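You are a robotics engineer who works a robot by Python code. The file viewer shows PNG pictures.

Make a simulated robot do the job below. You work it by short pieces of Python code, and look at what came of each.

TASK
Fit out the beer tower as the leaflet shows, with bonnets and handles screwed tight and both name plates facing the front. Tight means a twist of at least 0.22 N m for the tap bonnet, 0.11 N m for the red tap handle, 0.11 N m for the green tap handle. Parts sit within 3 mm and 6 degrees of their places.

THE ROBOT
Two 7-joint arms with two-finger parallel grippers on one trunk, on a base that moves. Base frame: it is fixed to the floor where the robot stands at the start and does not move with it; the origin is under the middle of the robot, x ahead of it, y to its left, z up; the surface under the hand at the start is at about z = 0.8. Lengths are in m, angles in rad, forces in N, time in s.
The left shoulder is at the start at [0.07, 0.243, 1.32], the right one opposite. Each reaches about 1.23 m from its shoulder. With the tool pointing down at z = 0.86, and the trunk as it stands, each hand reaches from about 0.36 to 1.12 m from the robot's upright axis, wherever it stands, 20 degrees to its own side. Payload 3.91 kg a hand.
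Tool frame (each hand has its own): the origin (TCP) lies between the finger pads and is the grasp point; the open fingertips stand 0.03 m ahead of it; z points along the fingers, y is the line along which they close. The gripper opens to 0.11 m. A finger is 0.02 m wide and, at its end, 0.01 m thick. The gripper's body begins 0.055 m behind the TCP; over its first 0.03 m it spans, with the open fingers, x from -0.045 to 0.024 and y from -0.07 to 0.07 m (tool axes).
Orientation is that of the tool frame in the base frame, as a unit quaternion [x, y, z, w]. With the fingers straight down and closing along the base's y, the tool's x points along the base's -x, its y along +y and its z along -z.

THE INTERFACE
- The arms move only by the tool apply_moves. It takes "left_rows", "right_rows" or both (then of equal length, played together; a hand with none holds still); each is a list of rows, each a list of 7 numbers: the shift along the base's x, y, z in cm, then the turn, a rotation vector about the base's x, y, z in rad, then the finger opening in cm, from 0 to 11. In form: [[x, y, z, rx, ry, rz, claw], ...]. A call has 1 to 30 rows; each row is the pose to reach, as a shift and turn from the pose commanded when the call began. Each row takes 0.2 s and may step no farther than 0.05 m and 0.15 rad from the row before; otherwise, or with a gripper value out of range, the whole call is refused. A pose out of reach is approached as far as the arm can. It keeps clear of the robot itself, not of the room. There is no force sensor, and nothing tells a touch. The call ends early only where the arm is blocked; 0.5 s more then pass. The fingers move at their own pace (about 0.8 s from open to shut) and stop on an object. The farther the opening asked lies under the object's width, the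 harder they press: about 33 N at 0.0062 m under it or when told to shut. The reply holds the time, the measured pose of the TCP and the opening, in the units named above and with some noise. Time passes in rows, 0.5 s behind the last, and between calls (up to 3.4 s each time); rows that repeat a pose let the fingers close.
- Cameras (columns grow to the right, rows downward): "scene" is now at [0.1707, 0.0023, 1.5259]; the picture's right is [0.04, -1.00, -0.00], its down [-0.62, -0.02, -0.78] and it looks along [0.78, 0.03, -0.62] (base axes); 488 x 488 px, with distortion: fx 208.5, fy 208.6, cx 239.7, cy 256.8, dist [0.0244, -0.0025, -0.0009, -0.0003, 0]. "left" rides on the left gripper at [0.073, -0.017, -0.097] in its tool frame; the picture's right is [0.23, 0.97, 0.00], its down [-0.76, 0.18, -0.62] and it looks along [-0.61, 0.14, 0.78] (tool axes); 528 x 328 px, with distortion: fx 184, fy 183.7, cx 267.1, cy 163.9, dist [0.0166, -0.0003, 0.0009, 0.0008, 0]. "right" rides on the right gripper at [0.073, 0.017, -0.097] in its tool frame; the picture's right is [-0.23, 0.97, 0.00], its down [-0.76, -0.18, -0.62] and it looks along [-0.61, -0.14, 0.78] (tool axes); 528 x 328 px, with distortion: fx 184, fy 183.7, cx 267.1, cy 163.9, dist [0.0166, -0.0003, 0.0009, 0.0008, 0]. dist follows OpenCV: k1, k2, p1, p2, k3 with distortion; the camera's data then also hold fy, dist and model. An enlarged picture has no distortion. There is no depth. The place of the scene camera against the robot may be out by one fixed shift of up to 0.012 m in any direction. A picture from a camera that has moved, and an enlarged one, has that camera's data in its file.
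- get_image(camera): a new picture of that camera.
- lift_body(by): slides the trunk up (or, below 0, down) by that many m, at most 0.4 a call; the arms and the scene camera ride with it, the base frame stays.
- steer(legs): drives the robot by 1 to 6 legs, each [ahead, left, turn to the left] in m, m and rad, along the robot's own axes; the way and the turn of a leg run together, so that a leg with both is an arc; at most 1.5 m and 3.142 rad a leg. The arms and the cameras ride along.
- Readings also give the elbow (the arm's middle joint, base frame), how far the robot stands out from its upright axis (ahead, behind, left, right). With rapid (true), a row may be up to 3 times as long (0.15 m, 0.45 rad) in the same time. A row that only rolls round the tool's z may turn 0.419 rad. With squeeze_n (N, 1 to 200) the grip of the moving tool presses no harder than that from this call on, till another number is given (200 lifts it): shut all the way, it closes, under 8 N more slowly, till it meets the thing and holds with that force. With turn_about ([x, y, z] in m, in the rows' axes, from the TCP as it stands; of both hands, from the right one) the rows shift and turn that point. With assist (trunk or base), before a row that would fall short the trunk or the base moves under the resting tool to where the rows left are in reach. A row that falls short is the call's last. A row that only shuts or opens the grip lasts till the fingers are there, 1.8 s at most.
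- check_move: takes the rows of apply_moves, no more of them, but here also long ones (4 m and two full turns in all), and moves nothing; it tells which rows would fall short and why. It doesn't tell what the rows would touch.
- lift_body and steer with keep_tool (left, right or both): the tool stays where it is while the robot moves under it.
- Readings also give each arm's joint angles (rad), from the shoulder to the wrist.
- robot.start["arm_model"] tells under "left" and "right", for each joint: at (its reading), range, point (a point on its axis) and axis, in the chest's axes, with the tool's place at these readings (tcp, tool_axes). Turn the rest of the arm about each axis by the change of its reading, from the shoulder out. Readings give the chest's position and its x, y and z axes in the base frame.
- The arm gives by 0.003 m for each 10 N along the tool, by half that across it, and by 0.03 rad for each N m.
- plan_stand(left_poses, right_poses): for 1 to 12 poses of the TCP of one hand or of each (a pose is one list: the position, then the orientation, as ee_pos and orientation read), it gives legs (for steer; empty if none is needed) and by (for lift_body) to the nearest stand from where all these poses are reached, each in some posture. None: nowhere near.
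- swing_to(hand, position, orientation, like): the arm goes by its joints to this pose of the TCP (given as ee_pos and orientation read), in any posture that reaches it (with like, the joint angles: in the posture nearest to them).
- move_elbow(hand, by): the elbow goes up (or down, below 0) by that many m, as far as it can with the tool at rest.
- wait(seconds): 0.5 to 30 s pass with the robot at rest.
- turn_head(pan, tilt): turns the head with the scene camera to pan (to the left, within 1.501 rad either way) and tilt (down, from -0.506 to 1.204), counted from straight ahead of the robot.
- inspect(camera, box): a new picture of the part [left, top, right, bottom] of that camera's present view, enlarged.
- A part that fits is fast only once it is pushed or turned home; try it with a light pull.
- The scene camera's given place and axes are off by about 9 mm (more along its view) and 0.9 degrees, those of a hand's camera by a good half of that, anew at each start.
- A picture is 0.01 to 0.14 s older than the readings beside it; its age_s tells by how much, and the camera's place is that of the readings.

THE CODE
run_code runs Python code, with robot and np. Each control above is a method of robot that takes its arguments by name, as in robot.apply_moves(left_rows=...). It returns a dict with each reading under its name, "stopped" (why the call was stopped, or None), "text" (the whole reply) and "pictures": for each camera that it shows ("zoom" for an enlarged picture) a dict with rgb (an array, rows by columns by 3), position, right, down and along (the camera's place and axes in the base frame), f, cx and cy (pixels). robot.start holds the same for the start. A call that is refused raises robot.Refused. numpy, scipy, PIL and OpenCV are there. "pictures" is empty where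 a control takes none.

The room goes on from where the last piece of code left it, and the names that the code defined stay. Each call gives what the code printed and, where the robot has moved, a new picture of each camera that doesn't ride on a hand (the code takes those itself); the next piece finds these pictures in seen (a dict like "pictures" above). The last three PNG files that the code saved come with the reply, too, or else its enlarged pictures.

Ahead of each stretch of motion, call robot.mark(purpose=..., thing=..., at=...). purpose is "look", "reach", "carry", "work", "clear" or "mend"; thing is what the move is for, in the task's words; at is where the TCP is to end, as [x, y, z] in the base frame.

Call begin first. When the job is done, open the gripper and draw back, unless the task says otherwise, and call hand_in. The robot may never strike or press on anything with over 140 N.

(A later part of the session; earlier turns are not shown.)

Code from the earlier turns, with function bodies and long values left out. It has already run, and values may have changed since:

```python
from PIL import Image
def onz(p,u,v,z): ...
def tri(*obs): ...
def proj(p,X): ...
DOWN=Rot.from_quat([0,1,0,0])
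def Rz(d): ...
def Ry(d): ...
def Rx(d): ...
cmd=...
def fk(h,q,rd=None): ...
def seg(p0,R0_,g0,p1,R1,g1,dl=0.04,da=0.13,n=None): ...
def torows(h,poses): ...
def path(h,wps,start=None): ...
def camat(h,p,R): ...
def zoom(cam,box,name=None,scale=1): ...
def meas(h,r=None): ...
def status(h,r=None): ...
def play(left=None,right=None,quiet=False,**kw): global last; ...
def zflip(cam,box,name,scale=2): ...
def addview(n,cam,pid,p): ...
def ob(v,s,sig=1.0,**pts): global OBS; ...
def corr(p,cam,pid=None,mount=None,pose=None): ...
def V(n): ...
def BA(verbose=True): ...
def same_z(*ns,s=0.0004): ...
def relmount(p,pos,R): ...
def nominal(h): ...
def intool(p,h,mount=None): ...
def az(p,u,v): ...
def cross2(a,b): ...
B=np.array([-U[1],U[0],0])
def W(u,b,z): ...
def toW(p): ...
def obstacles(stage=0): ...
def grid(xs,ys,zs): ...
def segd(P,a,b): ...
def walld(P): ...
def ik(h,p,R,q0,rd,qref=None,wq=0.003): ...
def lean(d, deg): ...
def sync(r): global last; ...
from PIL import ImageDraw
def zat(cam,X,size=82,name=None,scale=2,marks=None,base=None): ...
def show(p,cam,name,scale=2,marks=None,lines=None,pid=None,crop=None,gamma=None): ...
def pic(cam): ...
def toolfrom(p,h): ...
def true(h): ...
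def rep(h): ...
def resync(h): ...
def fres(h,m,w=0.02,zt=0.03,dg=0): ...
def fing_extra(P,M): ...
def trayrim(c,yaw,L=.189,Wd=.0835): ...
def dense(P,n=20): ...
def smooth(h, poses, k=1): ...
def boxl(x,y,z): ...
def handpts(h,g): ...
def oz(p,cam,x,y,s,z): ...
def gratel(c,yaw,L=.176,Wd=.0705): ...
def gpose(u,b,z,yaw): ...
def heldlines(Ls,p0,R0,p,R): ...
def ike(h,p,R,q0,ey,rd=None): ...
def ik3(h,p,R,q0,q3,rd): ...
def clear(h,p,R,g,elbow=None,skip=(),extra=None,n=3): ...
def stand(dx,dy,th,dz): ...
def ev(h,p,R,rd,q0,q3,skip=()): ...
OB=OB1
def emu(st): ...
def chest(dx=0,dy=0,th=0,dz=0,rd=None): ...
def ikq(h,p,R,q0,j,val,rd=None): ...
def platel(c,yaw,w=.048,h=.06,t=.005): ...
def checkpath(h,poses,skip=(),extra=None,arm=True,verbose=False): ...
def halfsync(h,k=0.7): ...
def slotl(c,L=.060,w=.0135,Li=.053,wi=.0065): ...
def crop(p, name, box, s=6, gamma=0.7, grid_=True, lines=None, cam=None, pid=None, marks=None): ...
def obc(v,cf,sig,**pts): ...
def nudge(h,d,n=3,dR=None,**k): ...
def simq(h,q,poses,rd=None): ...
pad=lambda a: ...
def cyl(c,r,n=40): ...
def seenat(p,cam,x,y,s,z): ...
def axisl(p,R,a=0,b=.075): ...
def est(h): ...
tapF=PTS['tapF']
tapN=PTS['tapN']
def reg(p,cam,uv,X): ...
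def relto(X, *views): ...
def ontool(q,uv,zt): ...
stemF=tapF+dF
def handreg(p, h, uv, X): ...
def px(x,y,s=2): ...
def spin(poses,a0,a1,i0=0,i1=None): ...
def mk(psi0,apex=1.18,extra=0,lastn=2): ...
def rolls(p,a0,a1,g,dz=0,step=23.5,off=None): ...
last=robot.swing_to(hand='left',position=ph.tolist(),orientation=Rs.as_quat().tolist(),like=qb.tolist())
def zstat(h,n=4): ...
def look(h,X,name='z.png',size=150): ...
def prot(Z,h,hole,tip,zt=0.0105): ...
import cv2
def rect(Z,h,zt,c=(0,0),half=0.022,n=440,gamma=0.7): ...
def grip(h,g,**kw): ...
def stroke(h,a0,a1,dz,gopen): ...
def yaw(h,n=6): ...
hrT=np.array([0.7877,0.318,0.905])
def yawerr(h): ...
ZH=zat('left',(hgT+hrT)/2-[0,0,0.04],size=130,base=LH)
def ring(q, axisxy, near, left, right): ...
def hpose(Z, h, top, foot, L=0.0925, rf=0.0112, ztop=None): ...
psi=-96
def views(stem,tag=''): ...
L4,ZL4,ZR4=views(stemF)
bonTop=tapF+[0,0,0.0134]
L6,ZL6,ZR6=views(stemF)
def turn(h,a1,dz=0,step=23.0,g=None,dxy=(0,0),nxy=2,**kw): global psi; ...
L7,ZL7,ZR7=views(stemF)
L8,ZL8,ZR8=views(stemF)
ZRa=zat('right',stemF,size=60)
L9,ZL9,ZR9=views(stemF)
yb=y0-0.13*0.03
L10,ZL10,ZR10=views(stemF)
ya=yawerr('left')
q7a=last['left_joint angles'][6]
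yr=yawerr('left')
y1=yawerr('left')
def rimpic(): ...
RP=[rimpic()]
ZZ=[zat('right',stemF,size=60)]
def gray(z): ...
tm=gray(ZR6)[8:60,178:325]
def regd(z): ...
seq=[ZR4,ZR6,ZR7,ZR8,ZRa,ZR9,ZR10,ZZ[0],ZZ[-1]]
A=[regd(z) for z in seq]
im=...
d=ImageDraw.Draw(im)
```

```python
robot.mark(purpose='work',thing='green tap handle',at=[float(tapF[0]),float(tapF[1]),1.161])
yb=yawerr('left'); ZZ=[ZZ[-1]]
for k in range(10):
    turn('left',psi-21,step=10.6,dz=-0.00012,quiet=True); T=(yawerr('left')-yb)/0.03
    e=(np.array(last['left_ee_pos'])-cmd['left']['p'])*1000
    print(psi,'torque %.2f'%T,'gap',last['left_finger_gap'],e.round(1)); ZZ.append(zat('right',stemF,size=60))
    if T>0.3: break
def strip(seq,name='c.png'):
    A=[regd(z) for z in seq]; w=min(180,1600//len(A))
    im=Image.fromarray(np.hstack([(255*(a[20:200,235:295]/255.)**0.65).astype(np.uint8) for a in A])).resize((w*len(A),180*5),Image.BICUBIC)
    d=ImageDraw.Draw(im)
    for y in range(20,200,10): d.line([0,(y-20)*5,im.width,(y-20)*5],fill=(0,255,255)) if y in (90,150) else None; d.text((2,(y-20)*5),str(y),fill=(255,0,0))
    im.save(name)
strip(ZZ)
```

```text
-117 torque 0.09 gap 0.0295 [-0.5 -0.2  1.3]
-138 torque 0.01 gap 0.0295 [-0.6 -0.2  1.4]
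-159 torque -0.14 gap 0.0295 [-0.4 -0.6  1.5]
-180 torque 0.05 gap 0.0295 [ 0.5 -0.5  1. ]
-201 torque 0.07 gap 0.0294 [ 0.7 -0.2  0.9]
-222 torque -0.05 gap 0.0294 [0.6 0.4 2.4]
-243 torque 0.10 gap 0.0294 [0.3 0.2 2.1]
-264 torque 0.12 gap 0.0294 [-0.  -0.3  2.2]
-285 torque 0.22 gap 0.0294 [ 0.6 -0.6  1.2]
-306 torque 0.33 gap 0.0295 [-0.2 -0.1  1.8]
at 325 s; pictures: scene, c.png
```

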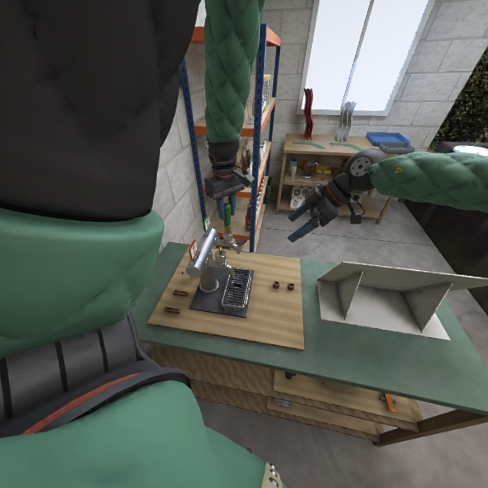

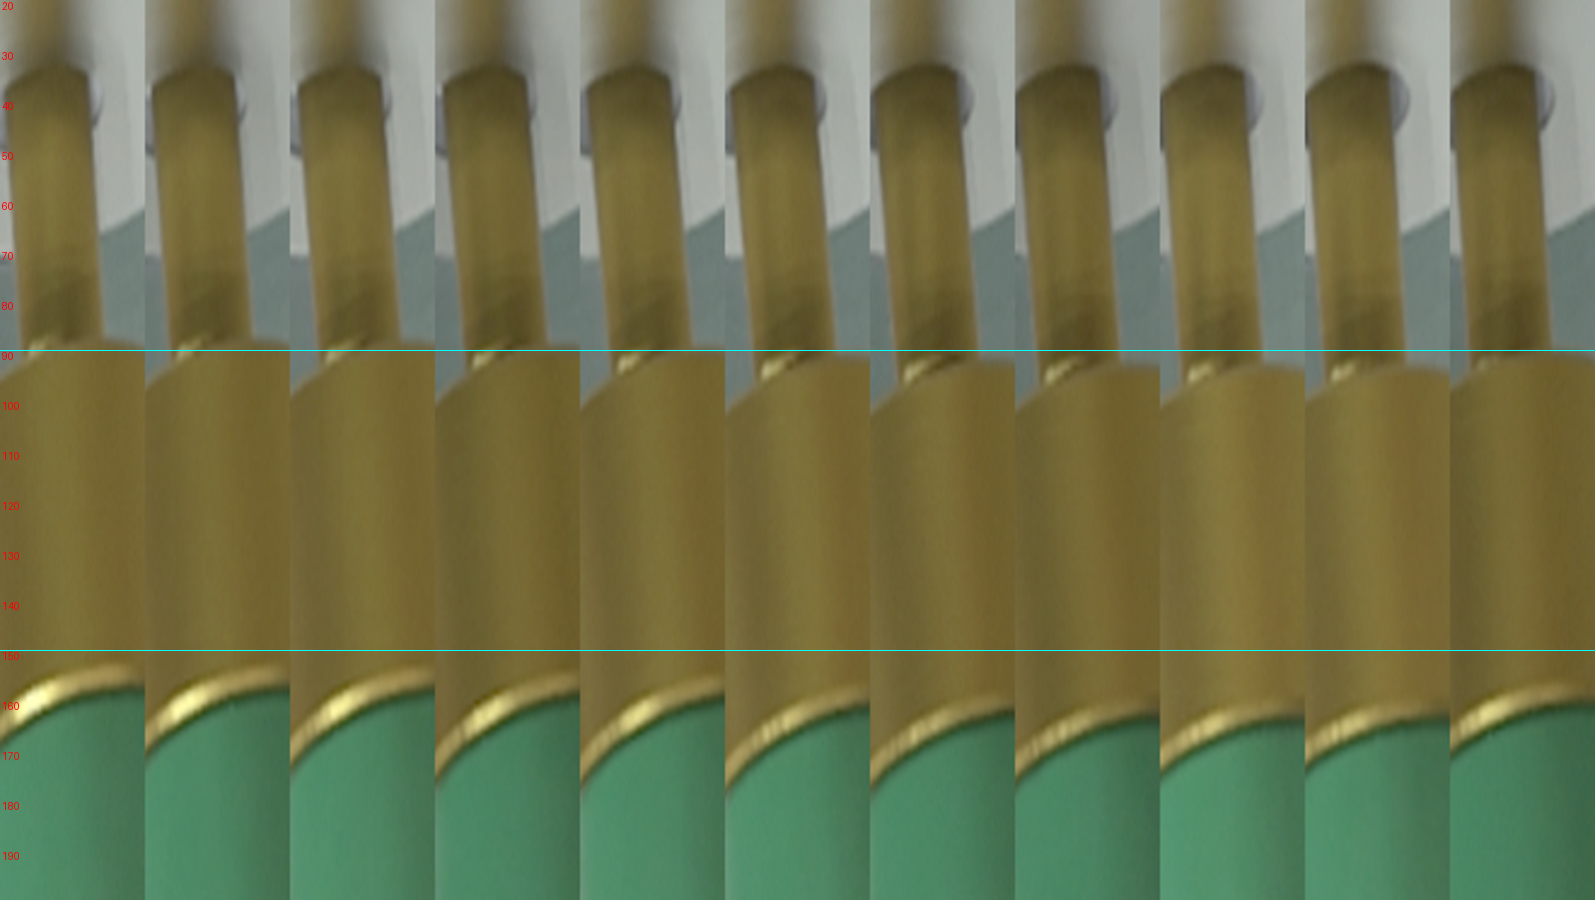

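```python
ya=yawerr('left'); qa_=np.array(last['left_joint angles']); ea=np.array(last['left_ee_pos'])
grip('left',4.3); yr=yawerr('left'); qb_=np.array(last['left_joint angles'])
print('released: torque by yaw %.2f'%((ya-yr)/0.03),'dq',(qa_-qb_).round(3),'dp',(ea-last['left_ee_pos'])*1000,'yaw',np.degrees([ya,yr]))
ZZ=[ZZ[-1],zat('right',stemF,size=60)]
turn('left',-56,dz=0.001); grip('left',0); y1=yawerr('left'); print(np.degrees(y1))
ZZ.append(zat('right',stemF,size=60))
for k in range(5):
    turn('left',psi-12,step=6.1,dz=-0.0002,quiet=True); T=(yawerr('left')-y1)/0.03
    e=(np.array(last['left_ee_pos'])-cmd['left']['p'])*1000
    print(psi,'torque %.2f'%T,'gap',last['left_finger_gap'],e.round(1),last['left_joint angles']); ZZ.append(zat('right',stemF,size=60))
    if T>0.38: break
strip(ZZ)
```

```text
t=325.9 left p=[0.8062 0.1683 1.1614] err_mm=[-0.2372 -0.126   0.6474] rerr_deg=[0.2 0.1 0. ] gap=0.0435 q=[2.59, -0.007, 2.557, 2.194, 0.6, 0.548, -2.793] stopped=None
released: torque by yaw 0.31 dq [0.004 0.004 0.    0.    0.007 0.002 0.002] dp [0.  0.  1.2] yaw [ 0.4854 -0.0392]
t=328.7 left p=[0.8062 0.1676 1.1623] err_mm=[-0.2372 -0.826   0.5474] rerr_deg=[-0.3   0.16  0.31] gap=0.0435 q=[2.321, -0.305, 2.265, 2.192, 1.119, 0.89, 1.145] stopped=None
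t=329.6 left p=[0.8062 0.1681 1.1626] err_mm=[-0.2372 -0.326   0.8474] rerr_deg=[ 0.1  -0.05  0.15] gap=0.0297 q=[2.32, -0.309, 2.264, 2.194, 1.119, 0.888, 1.143] stopped=None
0.14700111610741695
-68 torque 0.10 gap 0.0297 [-0.6  0.6  0.1] [2.347, -0.283, 2.293, 2.192, 1.086, 0.855, 0.962]
-80 torque 0.33 gap 0.0293 [-0.9  0.5  0.1] [2.377, -0.257, 2.327, 2.19, 1.044, 0.819, 0.791]
-92 torque 0.32 gap 0.0293 [0.1 1.3 0.8] [2.405, -0.229, 2.356, 2.19, 1.012, 0.784, 0.604]
-104 torque 0.39 gap 0.0298 [-0.2  1.   0.5] [2.431, -0.206, 2.384, 2.194, 0.976, 0.747, 0.429]
at 333 s; pictures: scene, c.png
```

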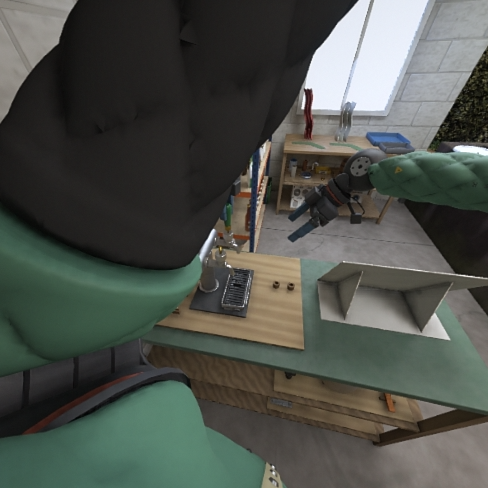

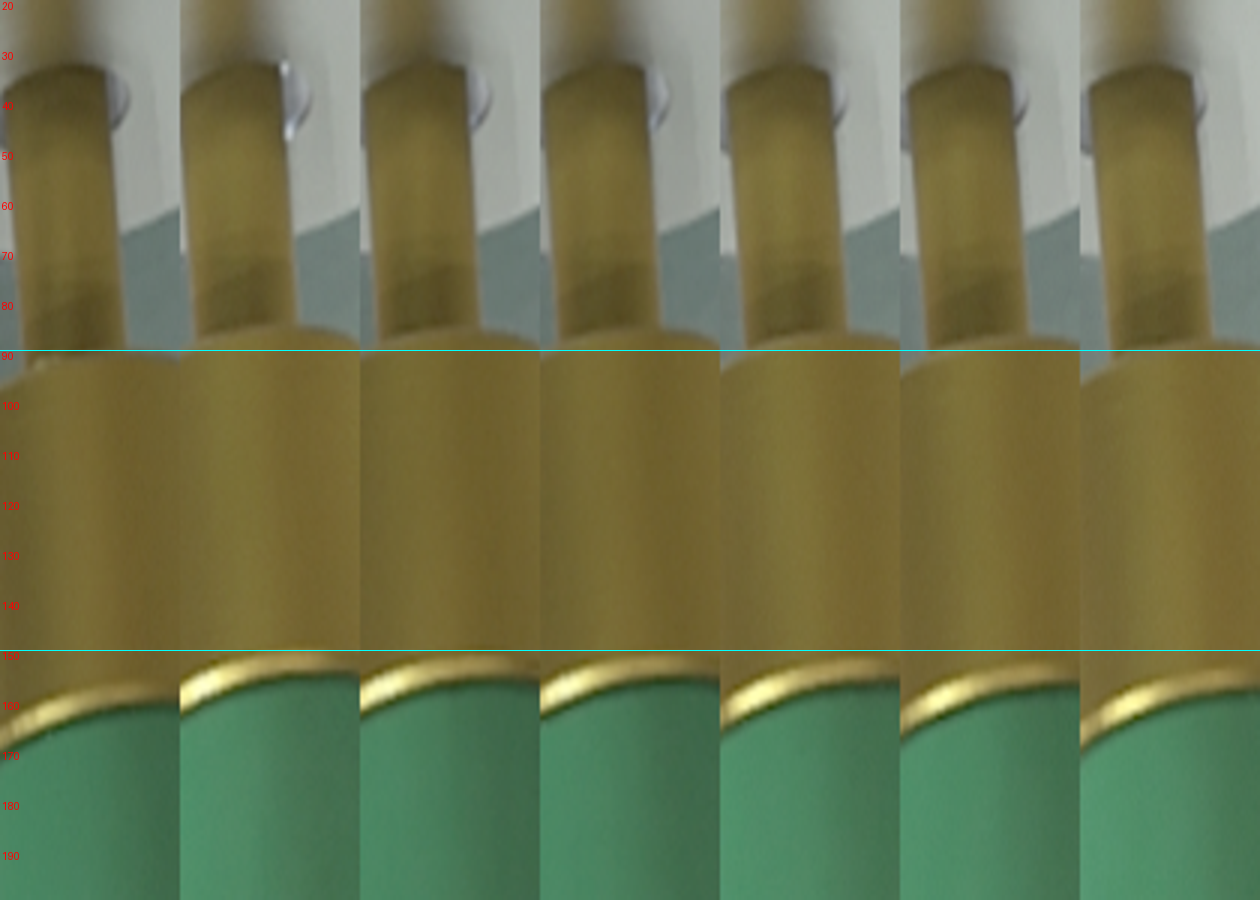

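```python
ya=yawerr('left')
robot.mark(purpose='clear',thing='green tap handle',at=[float(tapF[0]),float(tapF[1]),1.24])
grip('left',4.6); print('released torque %.2f'%((ya-yawerr('left'))/0.03))
Lg=pic('left'); Zg=zat('left',stemF+[0,0,0.035],size=220,base=Lg); show(Zg,'left','z.png',2,marks={'top':stemF+[0,0,0.0795]},lines=[cyl(stemF+[0,0,0.0795],0.0088),cyl(bonTop,0.017)],gamma=0.8)
Zrg=zat('right',stemF+[0,0,0.015],size=110); show(Zrg,'right','z2.png',2,gamma=0.8,lines=[np.array([tapF,tapF+[0,0,0.12]])])
OB.pop('hg',None); OB.pop('leverF',None)
OB['hgF']=(stemF+[0,0,-0.005],stemF+[0,0,0.066],0.016)
OB['hr']=(np.array([0.7877,0.318,0.82]),np.array([0.7877,0.318,0.892]),0.0155)
print(seenat(ZH,'left',531,496,2,0.905), seenat(ZH,'left',518,231,2,0.905))
for dg in (12,15,18,21):
    Rr=lean(B,dg)*Rz(-84)*DOWN
    pg=hrT+[0,0,-0.0125]
    print(dg,Rr.apply([0,0,1]).round(2),clear('left',pg,Rr,4.4,None,skip=('hr',),n=3))
```

```text
t=333.4 left p=[0.8071 0.1686 1.1611] err_mm=[0.6628 0.174  0.1474] rerr_deg=[0.11 0.23 0.03] gap=0.0454 q=[2.431, -0.202, 2.386, 2.19, 0.972, 0.745, 0.417] stopped=None
released torque 0.48
[0.7871 0.3178 0.905 ] [0.78   0.3827 0.905 ]
12 [ 0.02 -0.21 -0.98] [(17, 'box', 'bar'), (21, 'box', 'col'), (25, 'flange', 'bar')]
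15 [ 0.03 -0.26 -0.97] [(21, 'box', 'bar'), (24, 'box', 'col'), (27, 'tip', 'col')]
18 [ 0.03 -0.31 -0.95] [(26, 'tip', 'col'), (27, 'box', 'bar'), (27, 'box', 'col')]
21 [ 0.04 -0.36 -0.93] [(25, 'tip', 'col'), (31, 'box', 'col'), (32, 'box', 'bar')]
at 334 s; pictures: scene, z.png, z2.png
```

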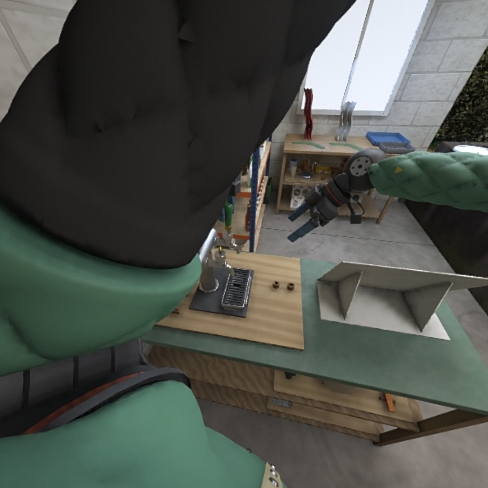

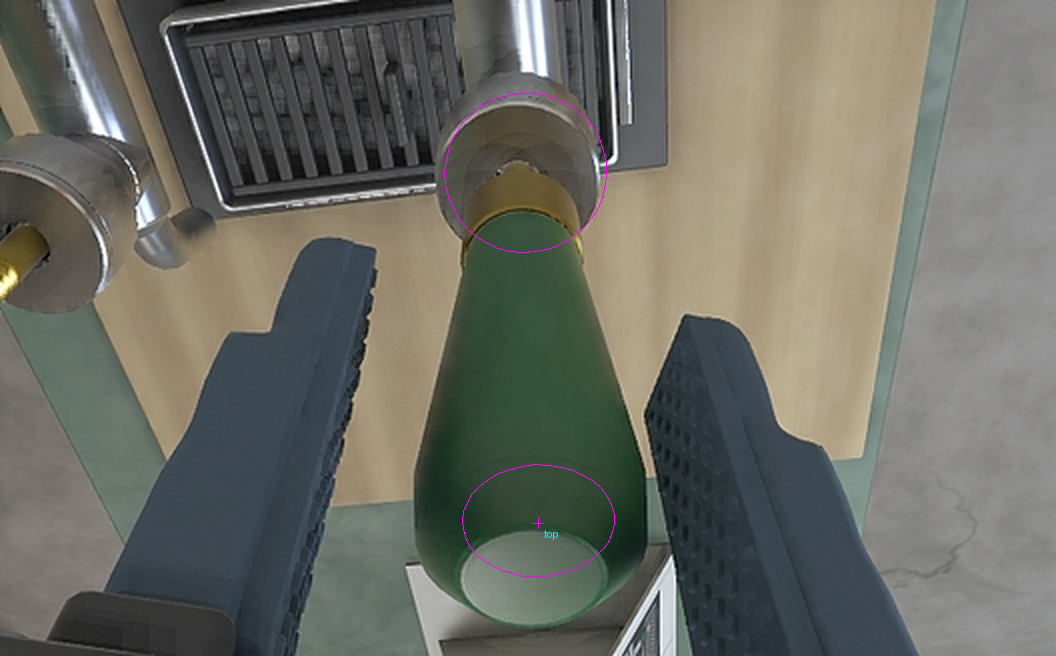

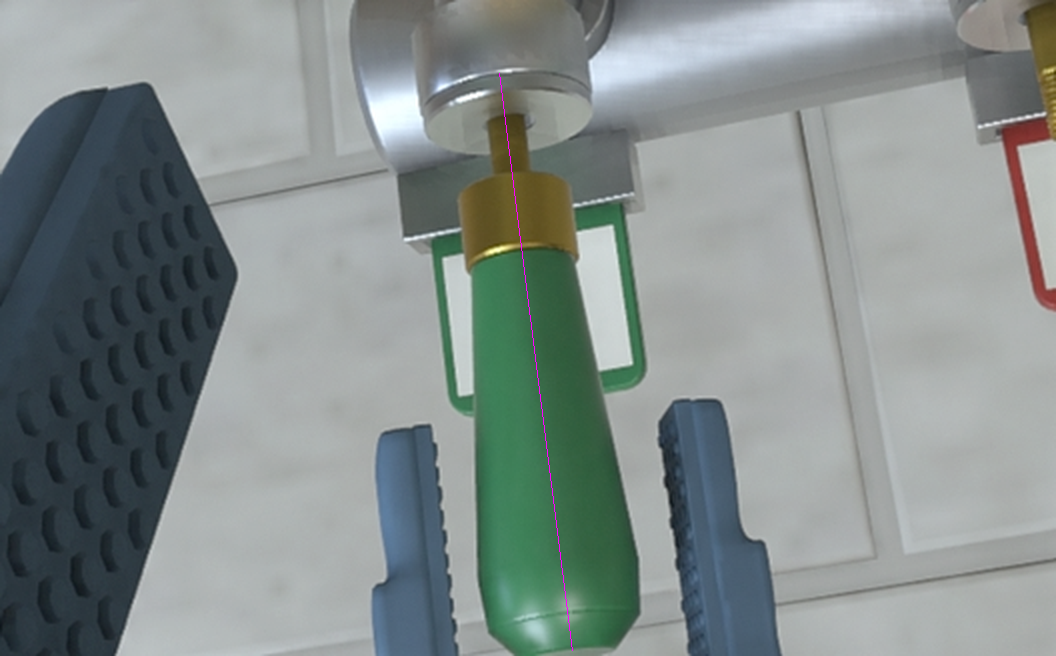

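```python
Zrg=zat('right',stemF+[0,0,0.028],size=130); show(Zrg,'right','z2.png',2,gamma=0.8,lines=[np.array([tapF,tapF+[0,0,0.121]])])
Sg=zat('scene',stemF+[0,0,0.02],size=70); show(Sg,'scene','s.png',2,gamma=0.8,lines=[np.array([tapF,tapF+[0,0,0.121]])])
pt,Rt,q=handreg(Zg,'left',px(517,182),bonTop)
for z in (1.173,1.1755,1.178): print(z,((onz(q,*px(534,578),z)-tapF)*1000).round(1), 'r',np.linalg.norm(onz(q,*px(460,578),z)-onz(q,*px(608,578),z))/2)
```

```text
1.173 [  1.4 -10.4 118.5] r 0.009339621623396573
1.1755 [  1.3  -7.7 121. ] r 0.009039264881378083
1.178 [  1.3  -5.1 123.5] r 0.008738908139359649
at 334 s; pictures: z2.png, s.png
```

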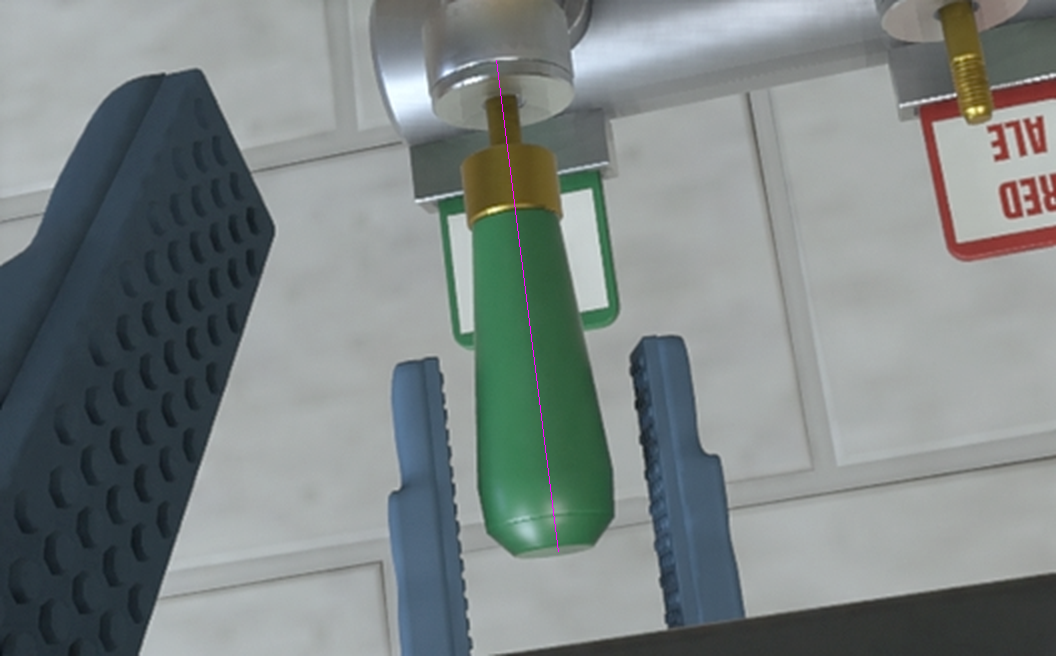

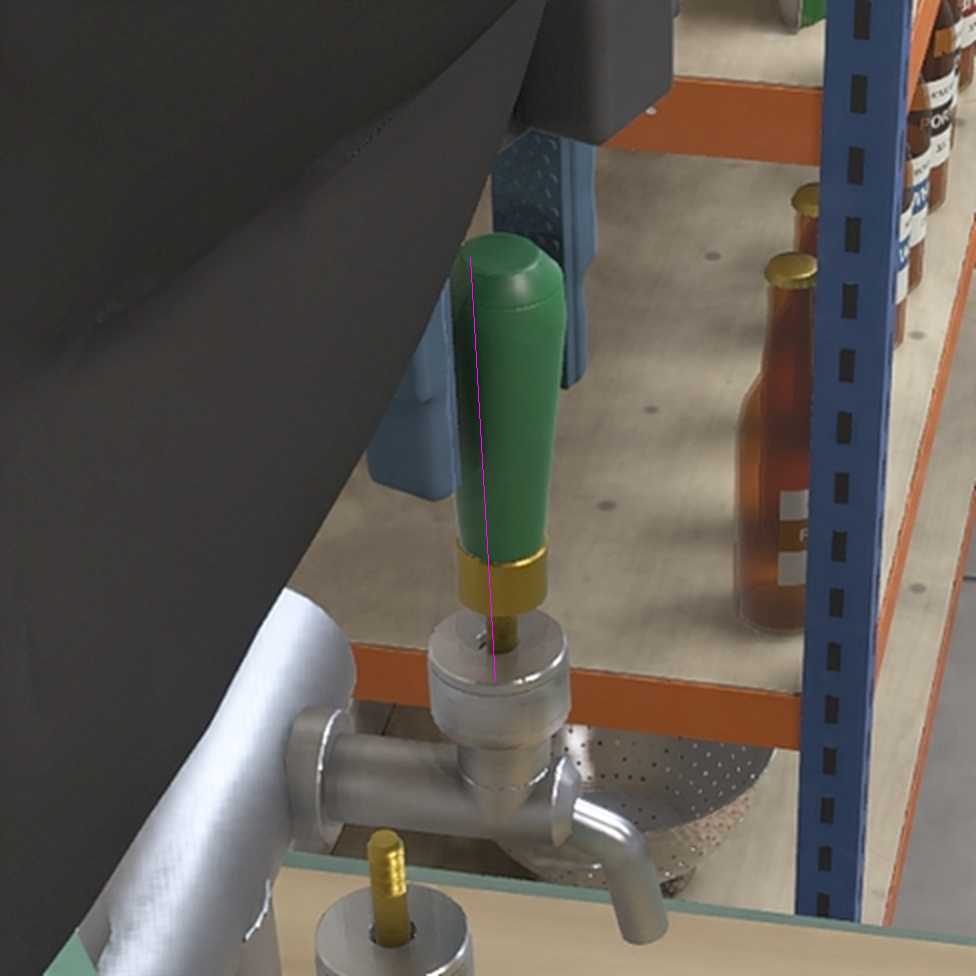

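```python
robot.mark(purpose='work',thing='green tap handle',at=[float(tapF[0]),float(tapF[1]),1.161])
turn('left',-170,g=5.2,dxy=(0.0003,0.0003))
play(left=path('left',[dict(g=3.1,n=4)]))
Sg1=zat('scene',stemF+[0,0,0.02],size=70); show(Sg1,'scene','s0.png',2,gamma=0.8,lines=[np.array([tapF,tapF+[0,0,0.121]])])
grip('left',5.2)
Sg=zat('scene',stemF+[0,0,0.02],size=70); show(Sg,'scene','s.png',2,gamma=0.8,lines=[np.array([tapF,tapF+[0,0,0.121]])])
Lg=pic('left'); Zg=zat('left',stemF+[0,0,0.035],size=220,base=Lg); show(Zg,'left','z.png',2,marks={'top':stemF+[0,0,0.08]},lines=[cyl(stemF+[0,0,0.08],0.0088),cyl(bonTop,0.017)],gamma=0.8)
```

```text
t=334.6 left p=[0.8078 0.1677 1.1612] err_mm=[ 1.0628 -1.026   0.2474] rerr_deg=[ 0.23  0.02 -0.13] gap=0.0522 q=[2.588, -0.012, 2.557, 2.189, 0.602, 0.552, -0.417] stopped=None
t=335.9 left p=[0.8077 0.1689 1.1619] err_mm=[0.9628 0.174  0.9474] rerr_deg=[0.08 0.35 0.21] gap=0.0316 q=[2.585, -0.01, 2.553, 2.187, 0.602, 0.56, -0.414] stopped=None
t=336.5 left p=[0.8072 0.1689 1.1608] err_mm=[ 0.4628  0.174  -0.1526] rerr_deg=[ 0.24 -0.09  0.21] gap=0.0524 q=[2.587, -0.009, 2.555, 2.192, 0.606, 0.55, -0.417] stopped=None
at 337 s; pictures: scene, s0.png, s.png, z.png
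```

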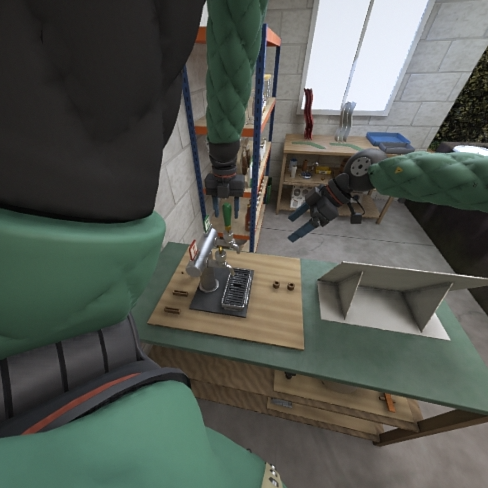

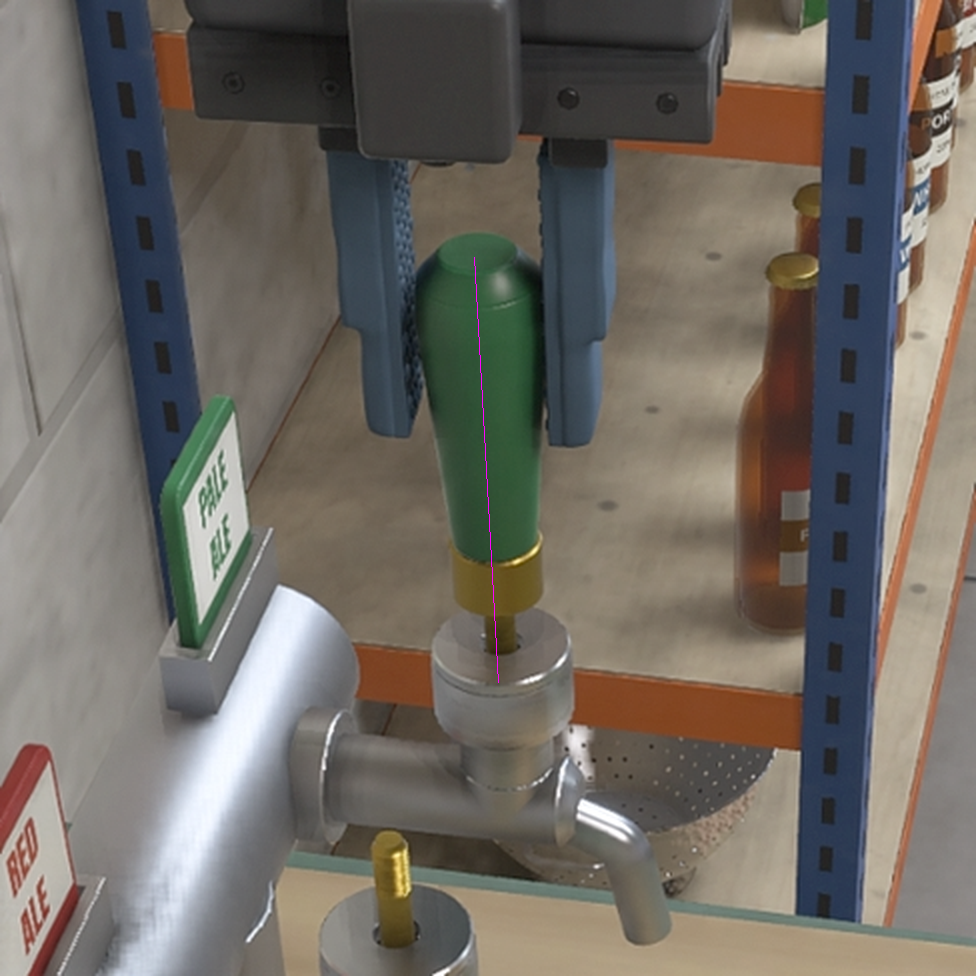

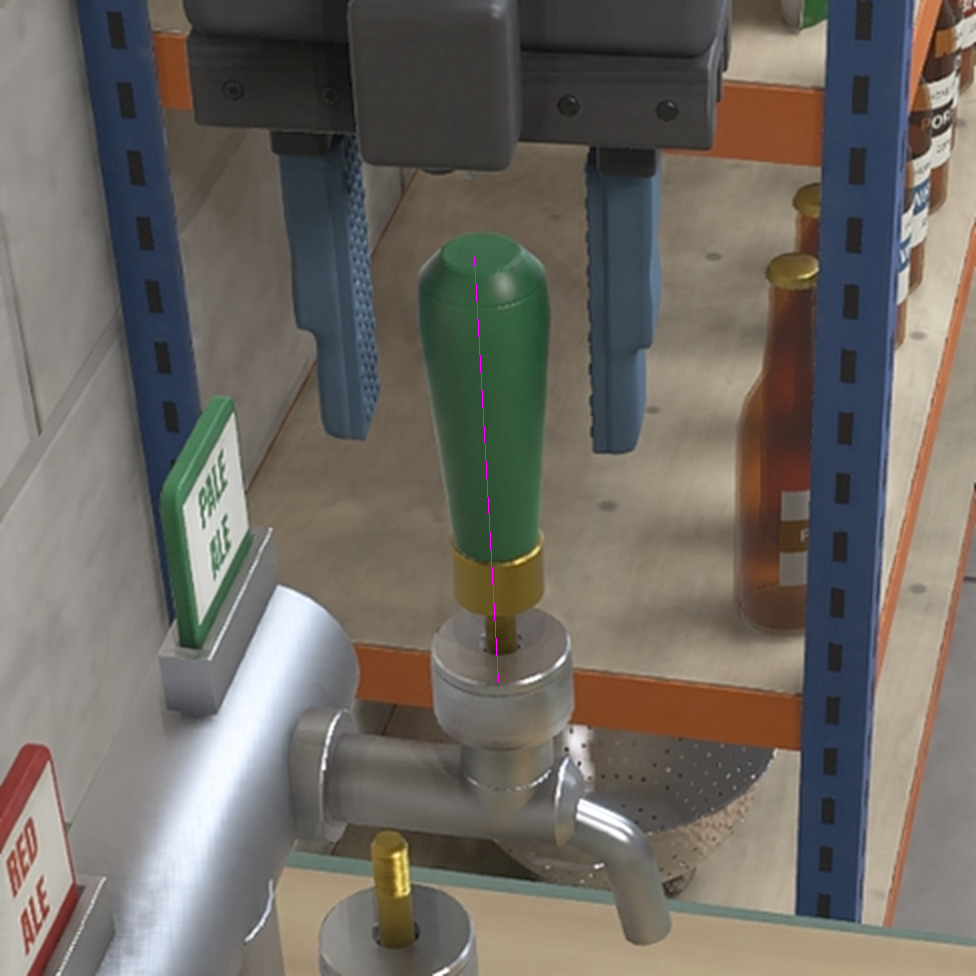

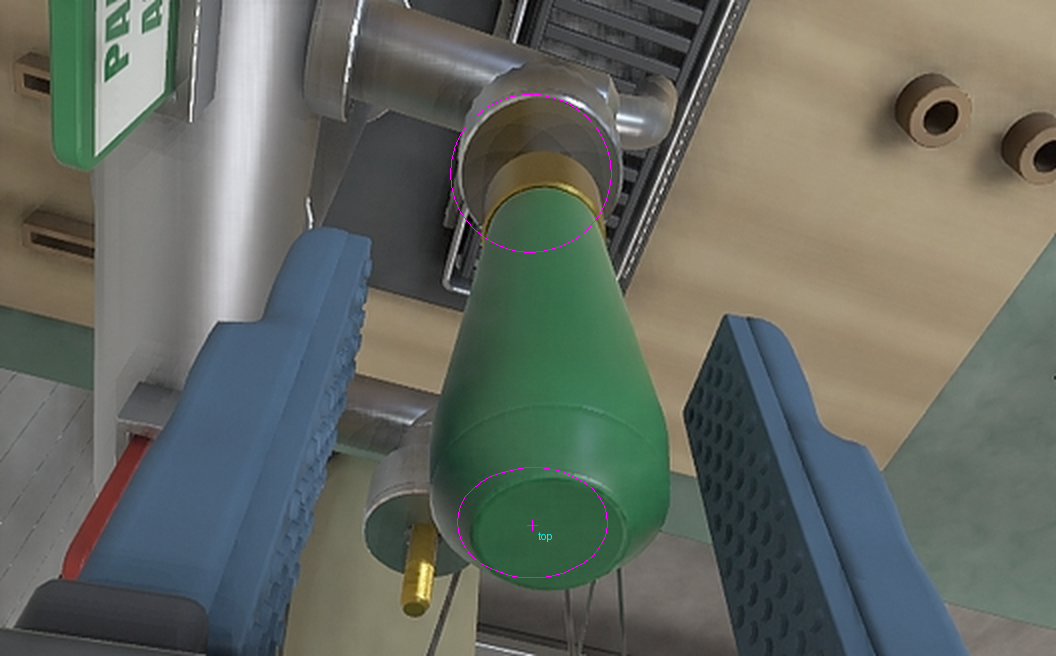

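```python
hrT=np.array([0.7874,0.3182,0.905]); pg=hrT+[0,0,-0.0125]
Rr=lean(B,15)*Rz(-84)*DOWN; ax=Rr.apply([0,0,1])
c=cmd['left']['p'].copy()
pre=pg-ax*0.06
ps=smooth('left',path('left',[dict(p=c+[0,0,0.035],dl=0.02),dict(p=c+[0,0.004,0.066],R=Rz(-162)*DOWN),dict(p=(0.80,0.29,1.225),R=Rz(-128)*DOWN),dict(p=(0.785,0.385,1.14),R=lean(B,6)*Rz(-98)*DOWN,g=4.8),dict(p=pg-ax*0.15+[0,0.015,0],R=Rr),dict(p=pre,dl=0.03)]))
checkpath('left',ps,verbose=False)
full=ps+path('left',[dict(p=pg,g=4.2,n=3)],start=ps[-1])
checkpath('left',full,skip=('hr','hgF'))
print(robot.check_move(left_rows=torows('left',full))['text'][:300])
rd=chest()
for dx in (0,-0.06,-0.11):
    rd=chest(dx=dx)
    for z,R_ in ((1.23,Rr),(1.19,Rr),(1.165,Rz(-84)*DOWN)):
        q,e,el=ikq('left',np.array([tapN[0],tapN[1],z]),R_,np.array([2.5,-0.1,2.4,2.3,0.8,0.7,0.8]),0,2.5,rd=rd); print(dx,z,q.round(2),round(e,4),el.round(2))
```

```text
rows 21 clear [(12, 'tip', 'hgF', 0), (23, 'finger', 'hgF', 0), (25, 'box', 'bar', 20), (26, 'tip', 'hr', 20), (42, 'tip', 'col', 20), (56, 'body', 'hgF', 0)] q_end [2.31 0.48 2.44 2.08 1.18 0.55 0.18] elbow [0.71 0.23 1.61] elbow-wall 0.351
rows 24 clear [(21, 'box', 'bar', 21), (24, 'box', 'col', 23), (28, 'tip', 'col', 23), (53, 'body', 'bar', 19), (59, 'tip', 'plateF', 0), (63, 'finger', 'bar', 18)] q_end [2.23 0.56 2.55 2.04 1.25 0.45 0.1 ] elbow [0.73 0.26 1.56] elbow-wall 0.324
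every row is in reach
0 1.23 [ 2.5  -0.36  2.18  2.41  1.15  1.11  0.47] 0.0 [ 0.49 -0.14  1.72]
0 1.19 [ 2.5  -0.28  2.26  2.43  1.21  0.99  0.43] 0.0 [ 0.52 -0.11  1.72]
0 1.165 [ 2.5  -0.33  2.38  2.43  1.1   0.73  0.6 ] 0.0 [ 0.5  -0.13  1.71]
-0.06 1.23 [ 2.5  -0.28  2.24  2.29  1.12  1.07  0.57] 0.0 [ 0.46 -0.11  1.72]
-0.06 1.19 [ 2.5  -0.21  2.32  2.3   1.15  0.96  0.54] 0.0 [ 0.48 -0.08  1.73]
-0.06 1.165 [ 2.5  -0.24  2.42  2.3   0.98  0.7   0.75] 0.0 [ 0.47 -0.09  1.72]
-0.11 1.23 [ 2.5  -0.21  2.28  2.18  1.07  1.04  0.66] 0.0 [ 0.43 -0.08  1.73]
-0.11 1.19 [ 2.5  -0.14  2.36  2.19  1.08  0.93  0.64] 0.0 [ 0.45 -0.05  1.73]
-0.11 1.165 [ 2.5  -0.16  2.46  2.19  0.84  0.68  0.89] 0.0 [ 0.44 -0.06  1.73]
at 337 s; pictures: scene
```

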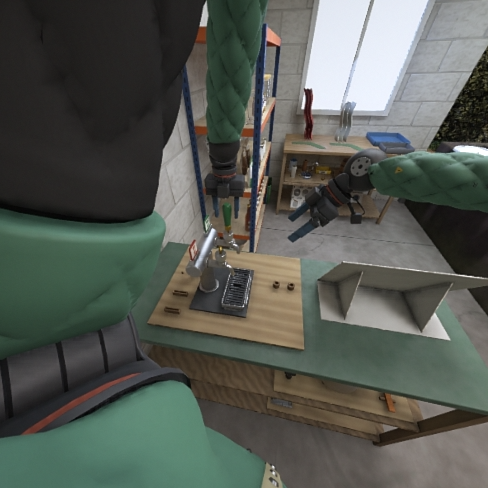

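```python
robot.mark(purpose='reach',thing='red tap handle',at=pg.tolist())
play(left=ps)
L1=pic('left'); show(L1,'left','l.png',2)
Z1=zat('left',hrT-[0,0,0.035],size=170,base=L1); show(Z1,'left','z.png',2,marks={'hr':hrT},lines=[cyl(hrT,0.0088),cyl(hrT-[0,0,0.0925],0.0112)],gamma=0.8)
S=zat('scene',(0.79,0.27,1.05),size=100); show(S,'scene','s.png',2,gamma=0.7)
print(est('left')[0],toolfrom(Z1,'left')[0],last['left_elbow'])
checkpath('left',path('left',[dict(p=pg,g=4.2,n=3)]),skip=('hr',))
```

```text
t=341.2 left p=[0.785  0.332  0.9511] err_mm=[-0.7229 -1.6383  0.6445] rerr_deg=[ 0.03  0.   -0.2 ] gap=0.0476 q=[2.229, 0.398, 2.405, 2.075, 1.306, 0.648, 0.098] stopped=None
[0.7857 0.3319 0.9511] [0.7864 0.3317 0.952 ] [0.7154, 0.1824, 1.5976]
rows 3 clear [(21, 'box', 'bar', 0), (24, 'box', 'col', 2), (28, 'tip', 'col', 2)] q_end [2.15 0.46 2.5  2.04 1.39 0.58 0.04] elbow [0.75 0.2  1.55] elbow-wall 0.385
at 341 s; pictures: scene, l.png, z.png, s.png
```

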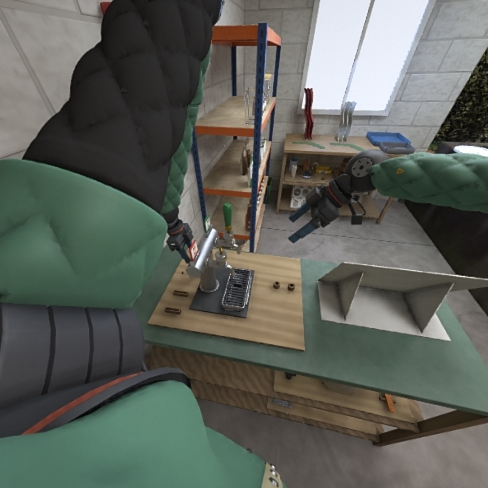

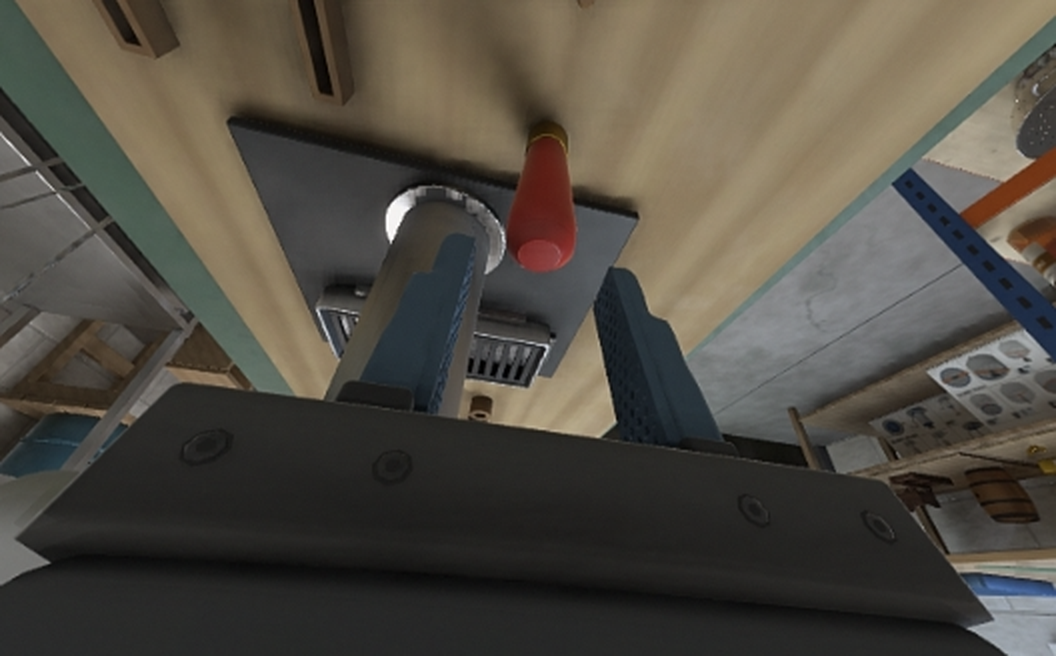

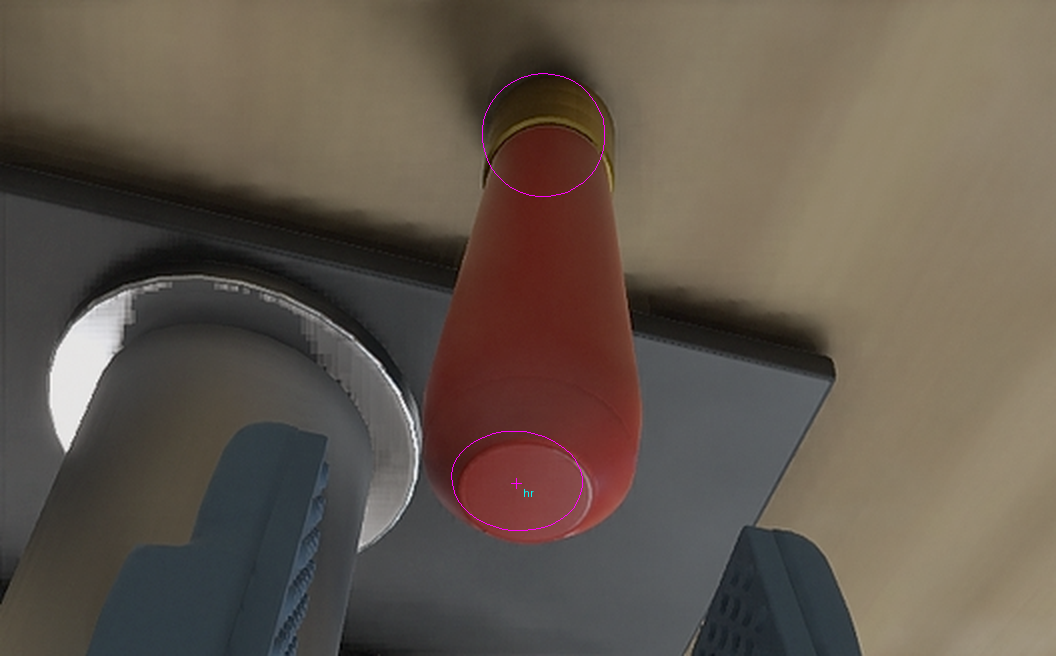

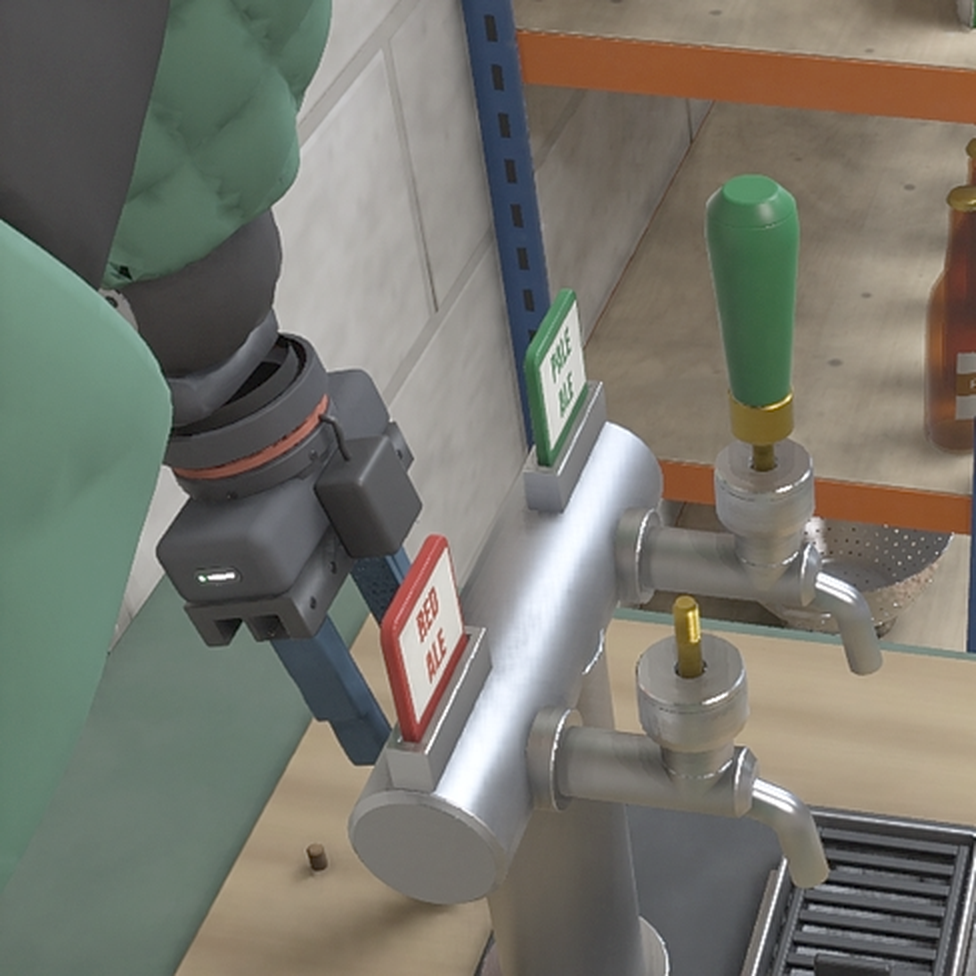

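```python
print('peg foot',seenat(S,'scene',318,866,2,0.8125),'top at',[ (z,seenat(S,'scene',316,849,2,z).round(4)) for z in (0.819,0.822,0.825)])
X=seenat(Z1,'left',526,494,2,0.9055); pt,Rt=toolfrom(Z1,'left'); pe,_=est('left'); print(X,seenat(Z1,'left',550,136,2,0.8125))
X=X+[0,0.0005,0]
d=X+[0,0,-0.0125]-pt; d[2]=0.893-pe[2]; print(d)
cl=cmd['left']['p'].copy()
ps=path('left',[dict(p=cl+d*0.55+[0,0.002,0],n=2),dict(p=cl+d,g=4.2,n=3)])
print('lift',[clear('left',pg+[0,0,z],Rr,3,None,skip=('hr',),n=1) for z in (0,0.008,0.016,0.024)])
robot.mark(purpose='reach',thing='red tap handle',at=(cl+d).tolist())
play(left=ps)
L2=pic('left'); Z2=zat('left',X-[0,0,0.04],size=260,base=L2); show(Z2,'left','z.png',2,marks={'hr':X},lines=[cyl(X,0.0088),cyl(X-[0,0,0.0925],0.0112)],gamma=0.8)
print(est('left')[0],toolfrom(Z2,'left')[0])
```

```text
peg foot [0.7807 0.3846 0.8125] top at [(0.819, array([0.7849, 0.3864, 0.819 ])), (0.822, array([0.7826, 0.3846, 0.822 ])), (0.825, array([0.7803, 0.3828, 0.825 ]))]
[0.789  0.3173 0.9055] [0.7884 0.3189 0.8125]
[ 0.0027 -0.014  -0.0581]
lift [[(22, 'box', 'bar')], [(19, 'box', 'bar')], [(18, 'box', 'bar')], [(15, 'box', 'bar')]]
t=342.7 left p=[0.7877 0.3178 0.8915] err_mm=[-0.7134 -1.8875 -0.8254] rerr_deg=[ 0.02 -0.01 -0.27] gap=0.0427 q=[2.143, 0.461, 2.508, 2.032, 1.401, 0.579, 0.019] stopped=None
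[0.7881 0.3169 0.8914] [0.7885 0.3161 0.8922]
at 343 s; pictures: scene, z.png
```

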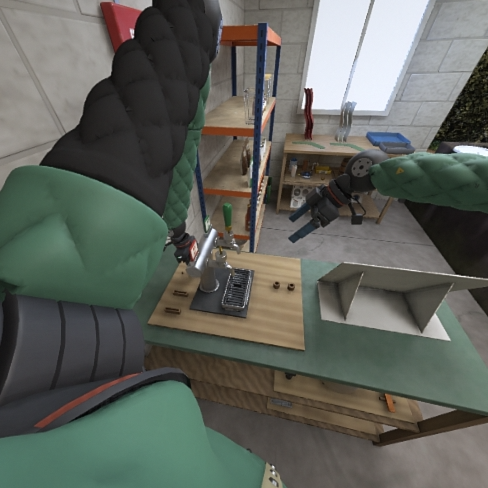

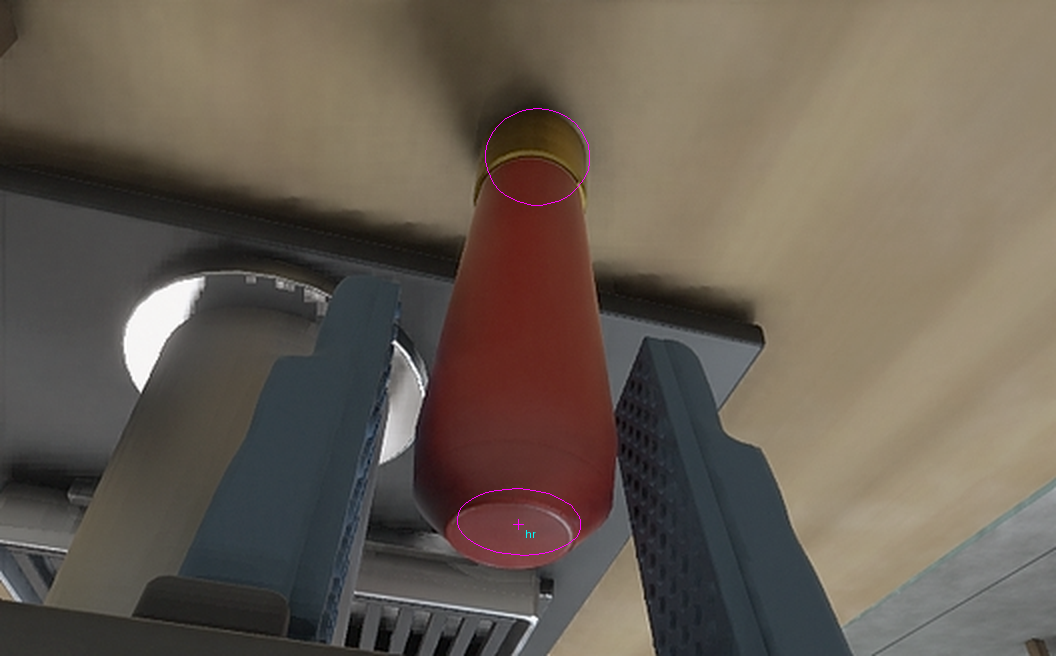

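```python
pt,Rt=toolfrom(Z2,'left'); pe,_=est('left')
for z in (0.9045,0.9055,0.907):
    T=seenat(Z2,'left',510,535,2,z); F=seenat(Z2,'left',533,158,2,0.8125); print(z,T.round(4),F.round(4),'bulge in tool',Rt.inv().apply(T-[0,0,0.0125]-pt).round(4))
grip('left',0)
L3=pic('left'); Z3=zat('left',X-[0,0,0.04],size=260,base=L3); show(Z3,'left','z.png',2,marks={'hr':X},lines=[cyl(X,0.0088),cyl(X-[0,0,0.0925],0.0112)],gamma=0.8)
print(est('left')[0],toolfrom(Z3,'left')[0])
```

```text
0.9045 [0.7893 0.3129 0.9045] [0.7881 0.3175 0.8125] bulge in tool [-0.0031  0.0005  0.001 ]
0.9055 [0.7888 0.3145 0.9055] [0.7881 0.3175 0.8125] bulge in tool [-0.0018  0.0002 -0.0004]
0.907 [0.7881 0.3168 0.907 ] [0.7881 0.3175 0.8125] bulge in tool [ 0.0002 -0.0003 -0.0024]
t=343.6 left p=[0.7868 0.3181 0.8924] err_mm=[-1.6134 -1.5875  0.0746] rerr_deg=[-0.07  0.15  0.36] gap=0.0296 q=[2.14, 0.457, 2.506, 2.03, 1.395, 0.585, 0.035] stopped=None
[0.7877 0.3175 0.8907] [0.7887 0.3169 0.8898]
at 344 s; pictures: scene, z.png
```

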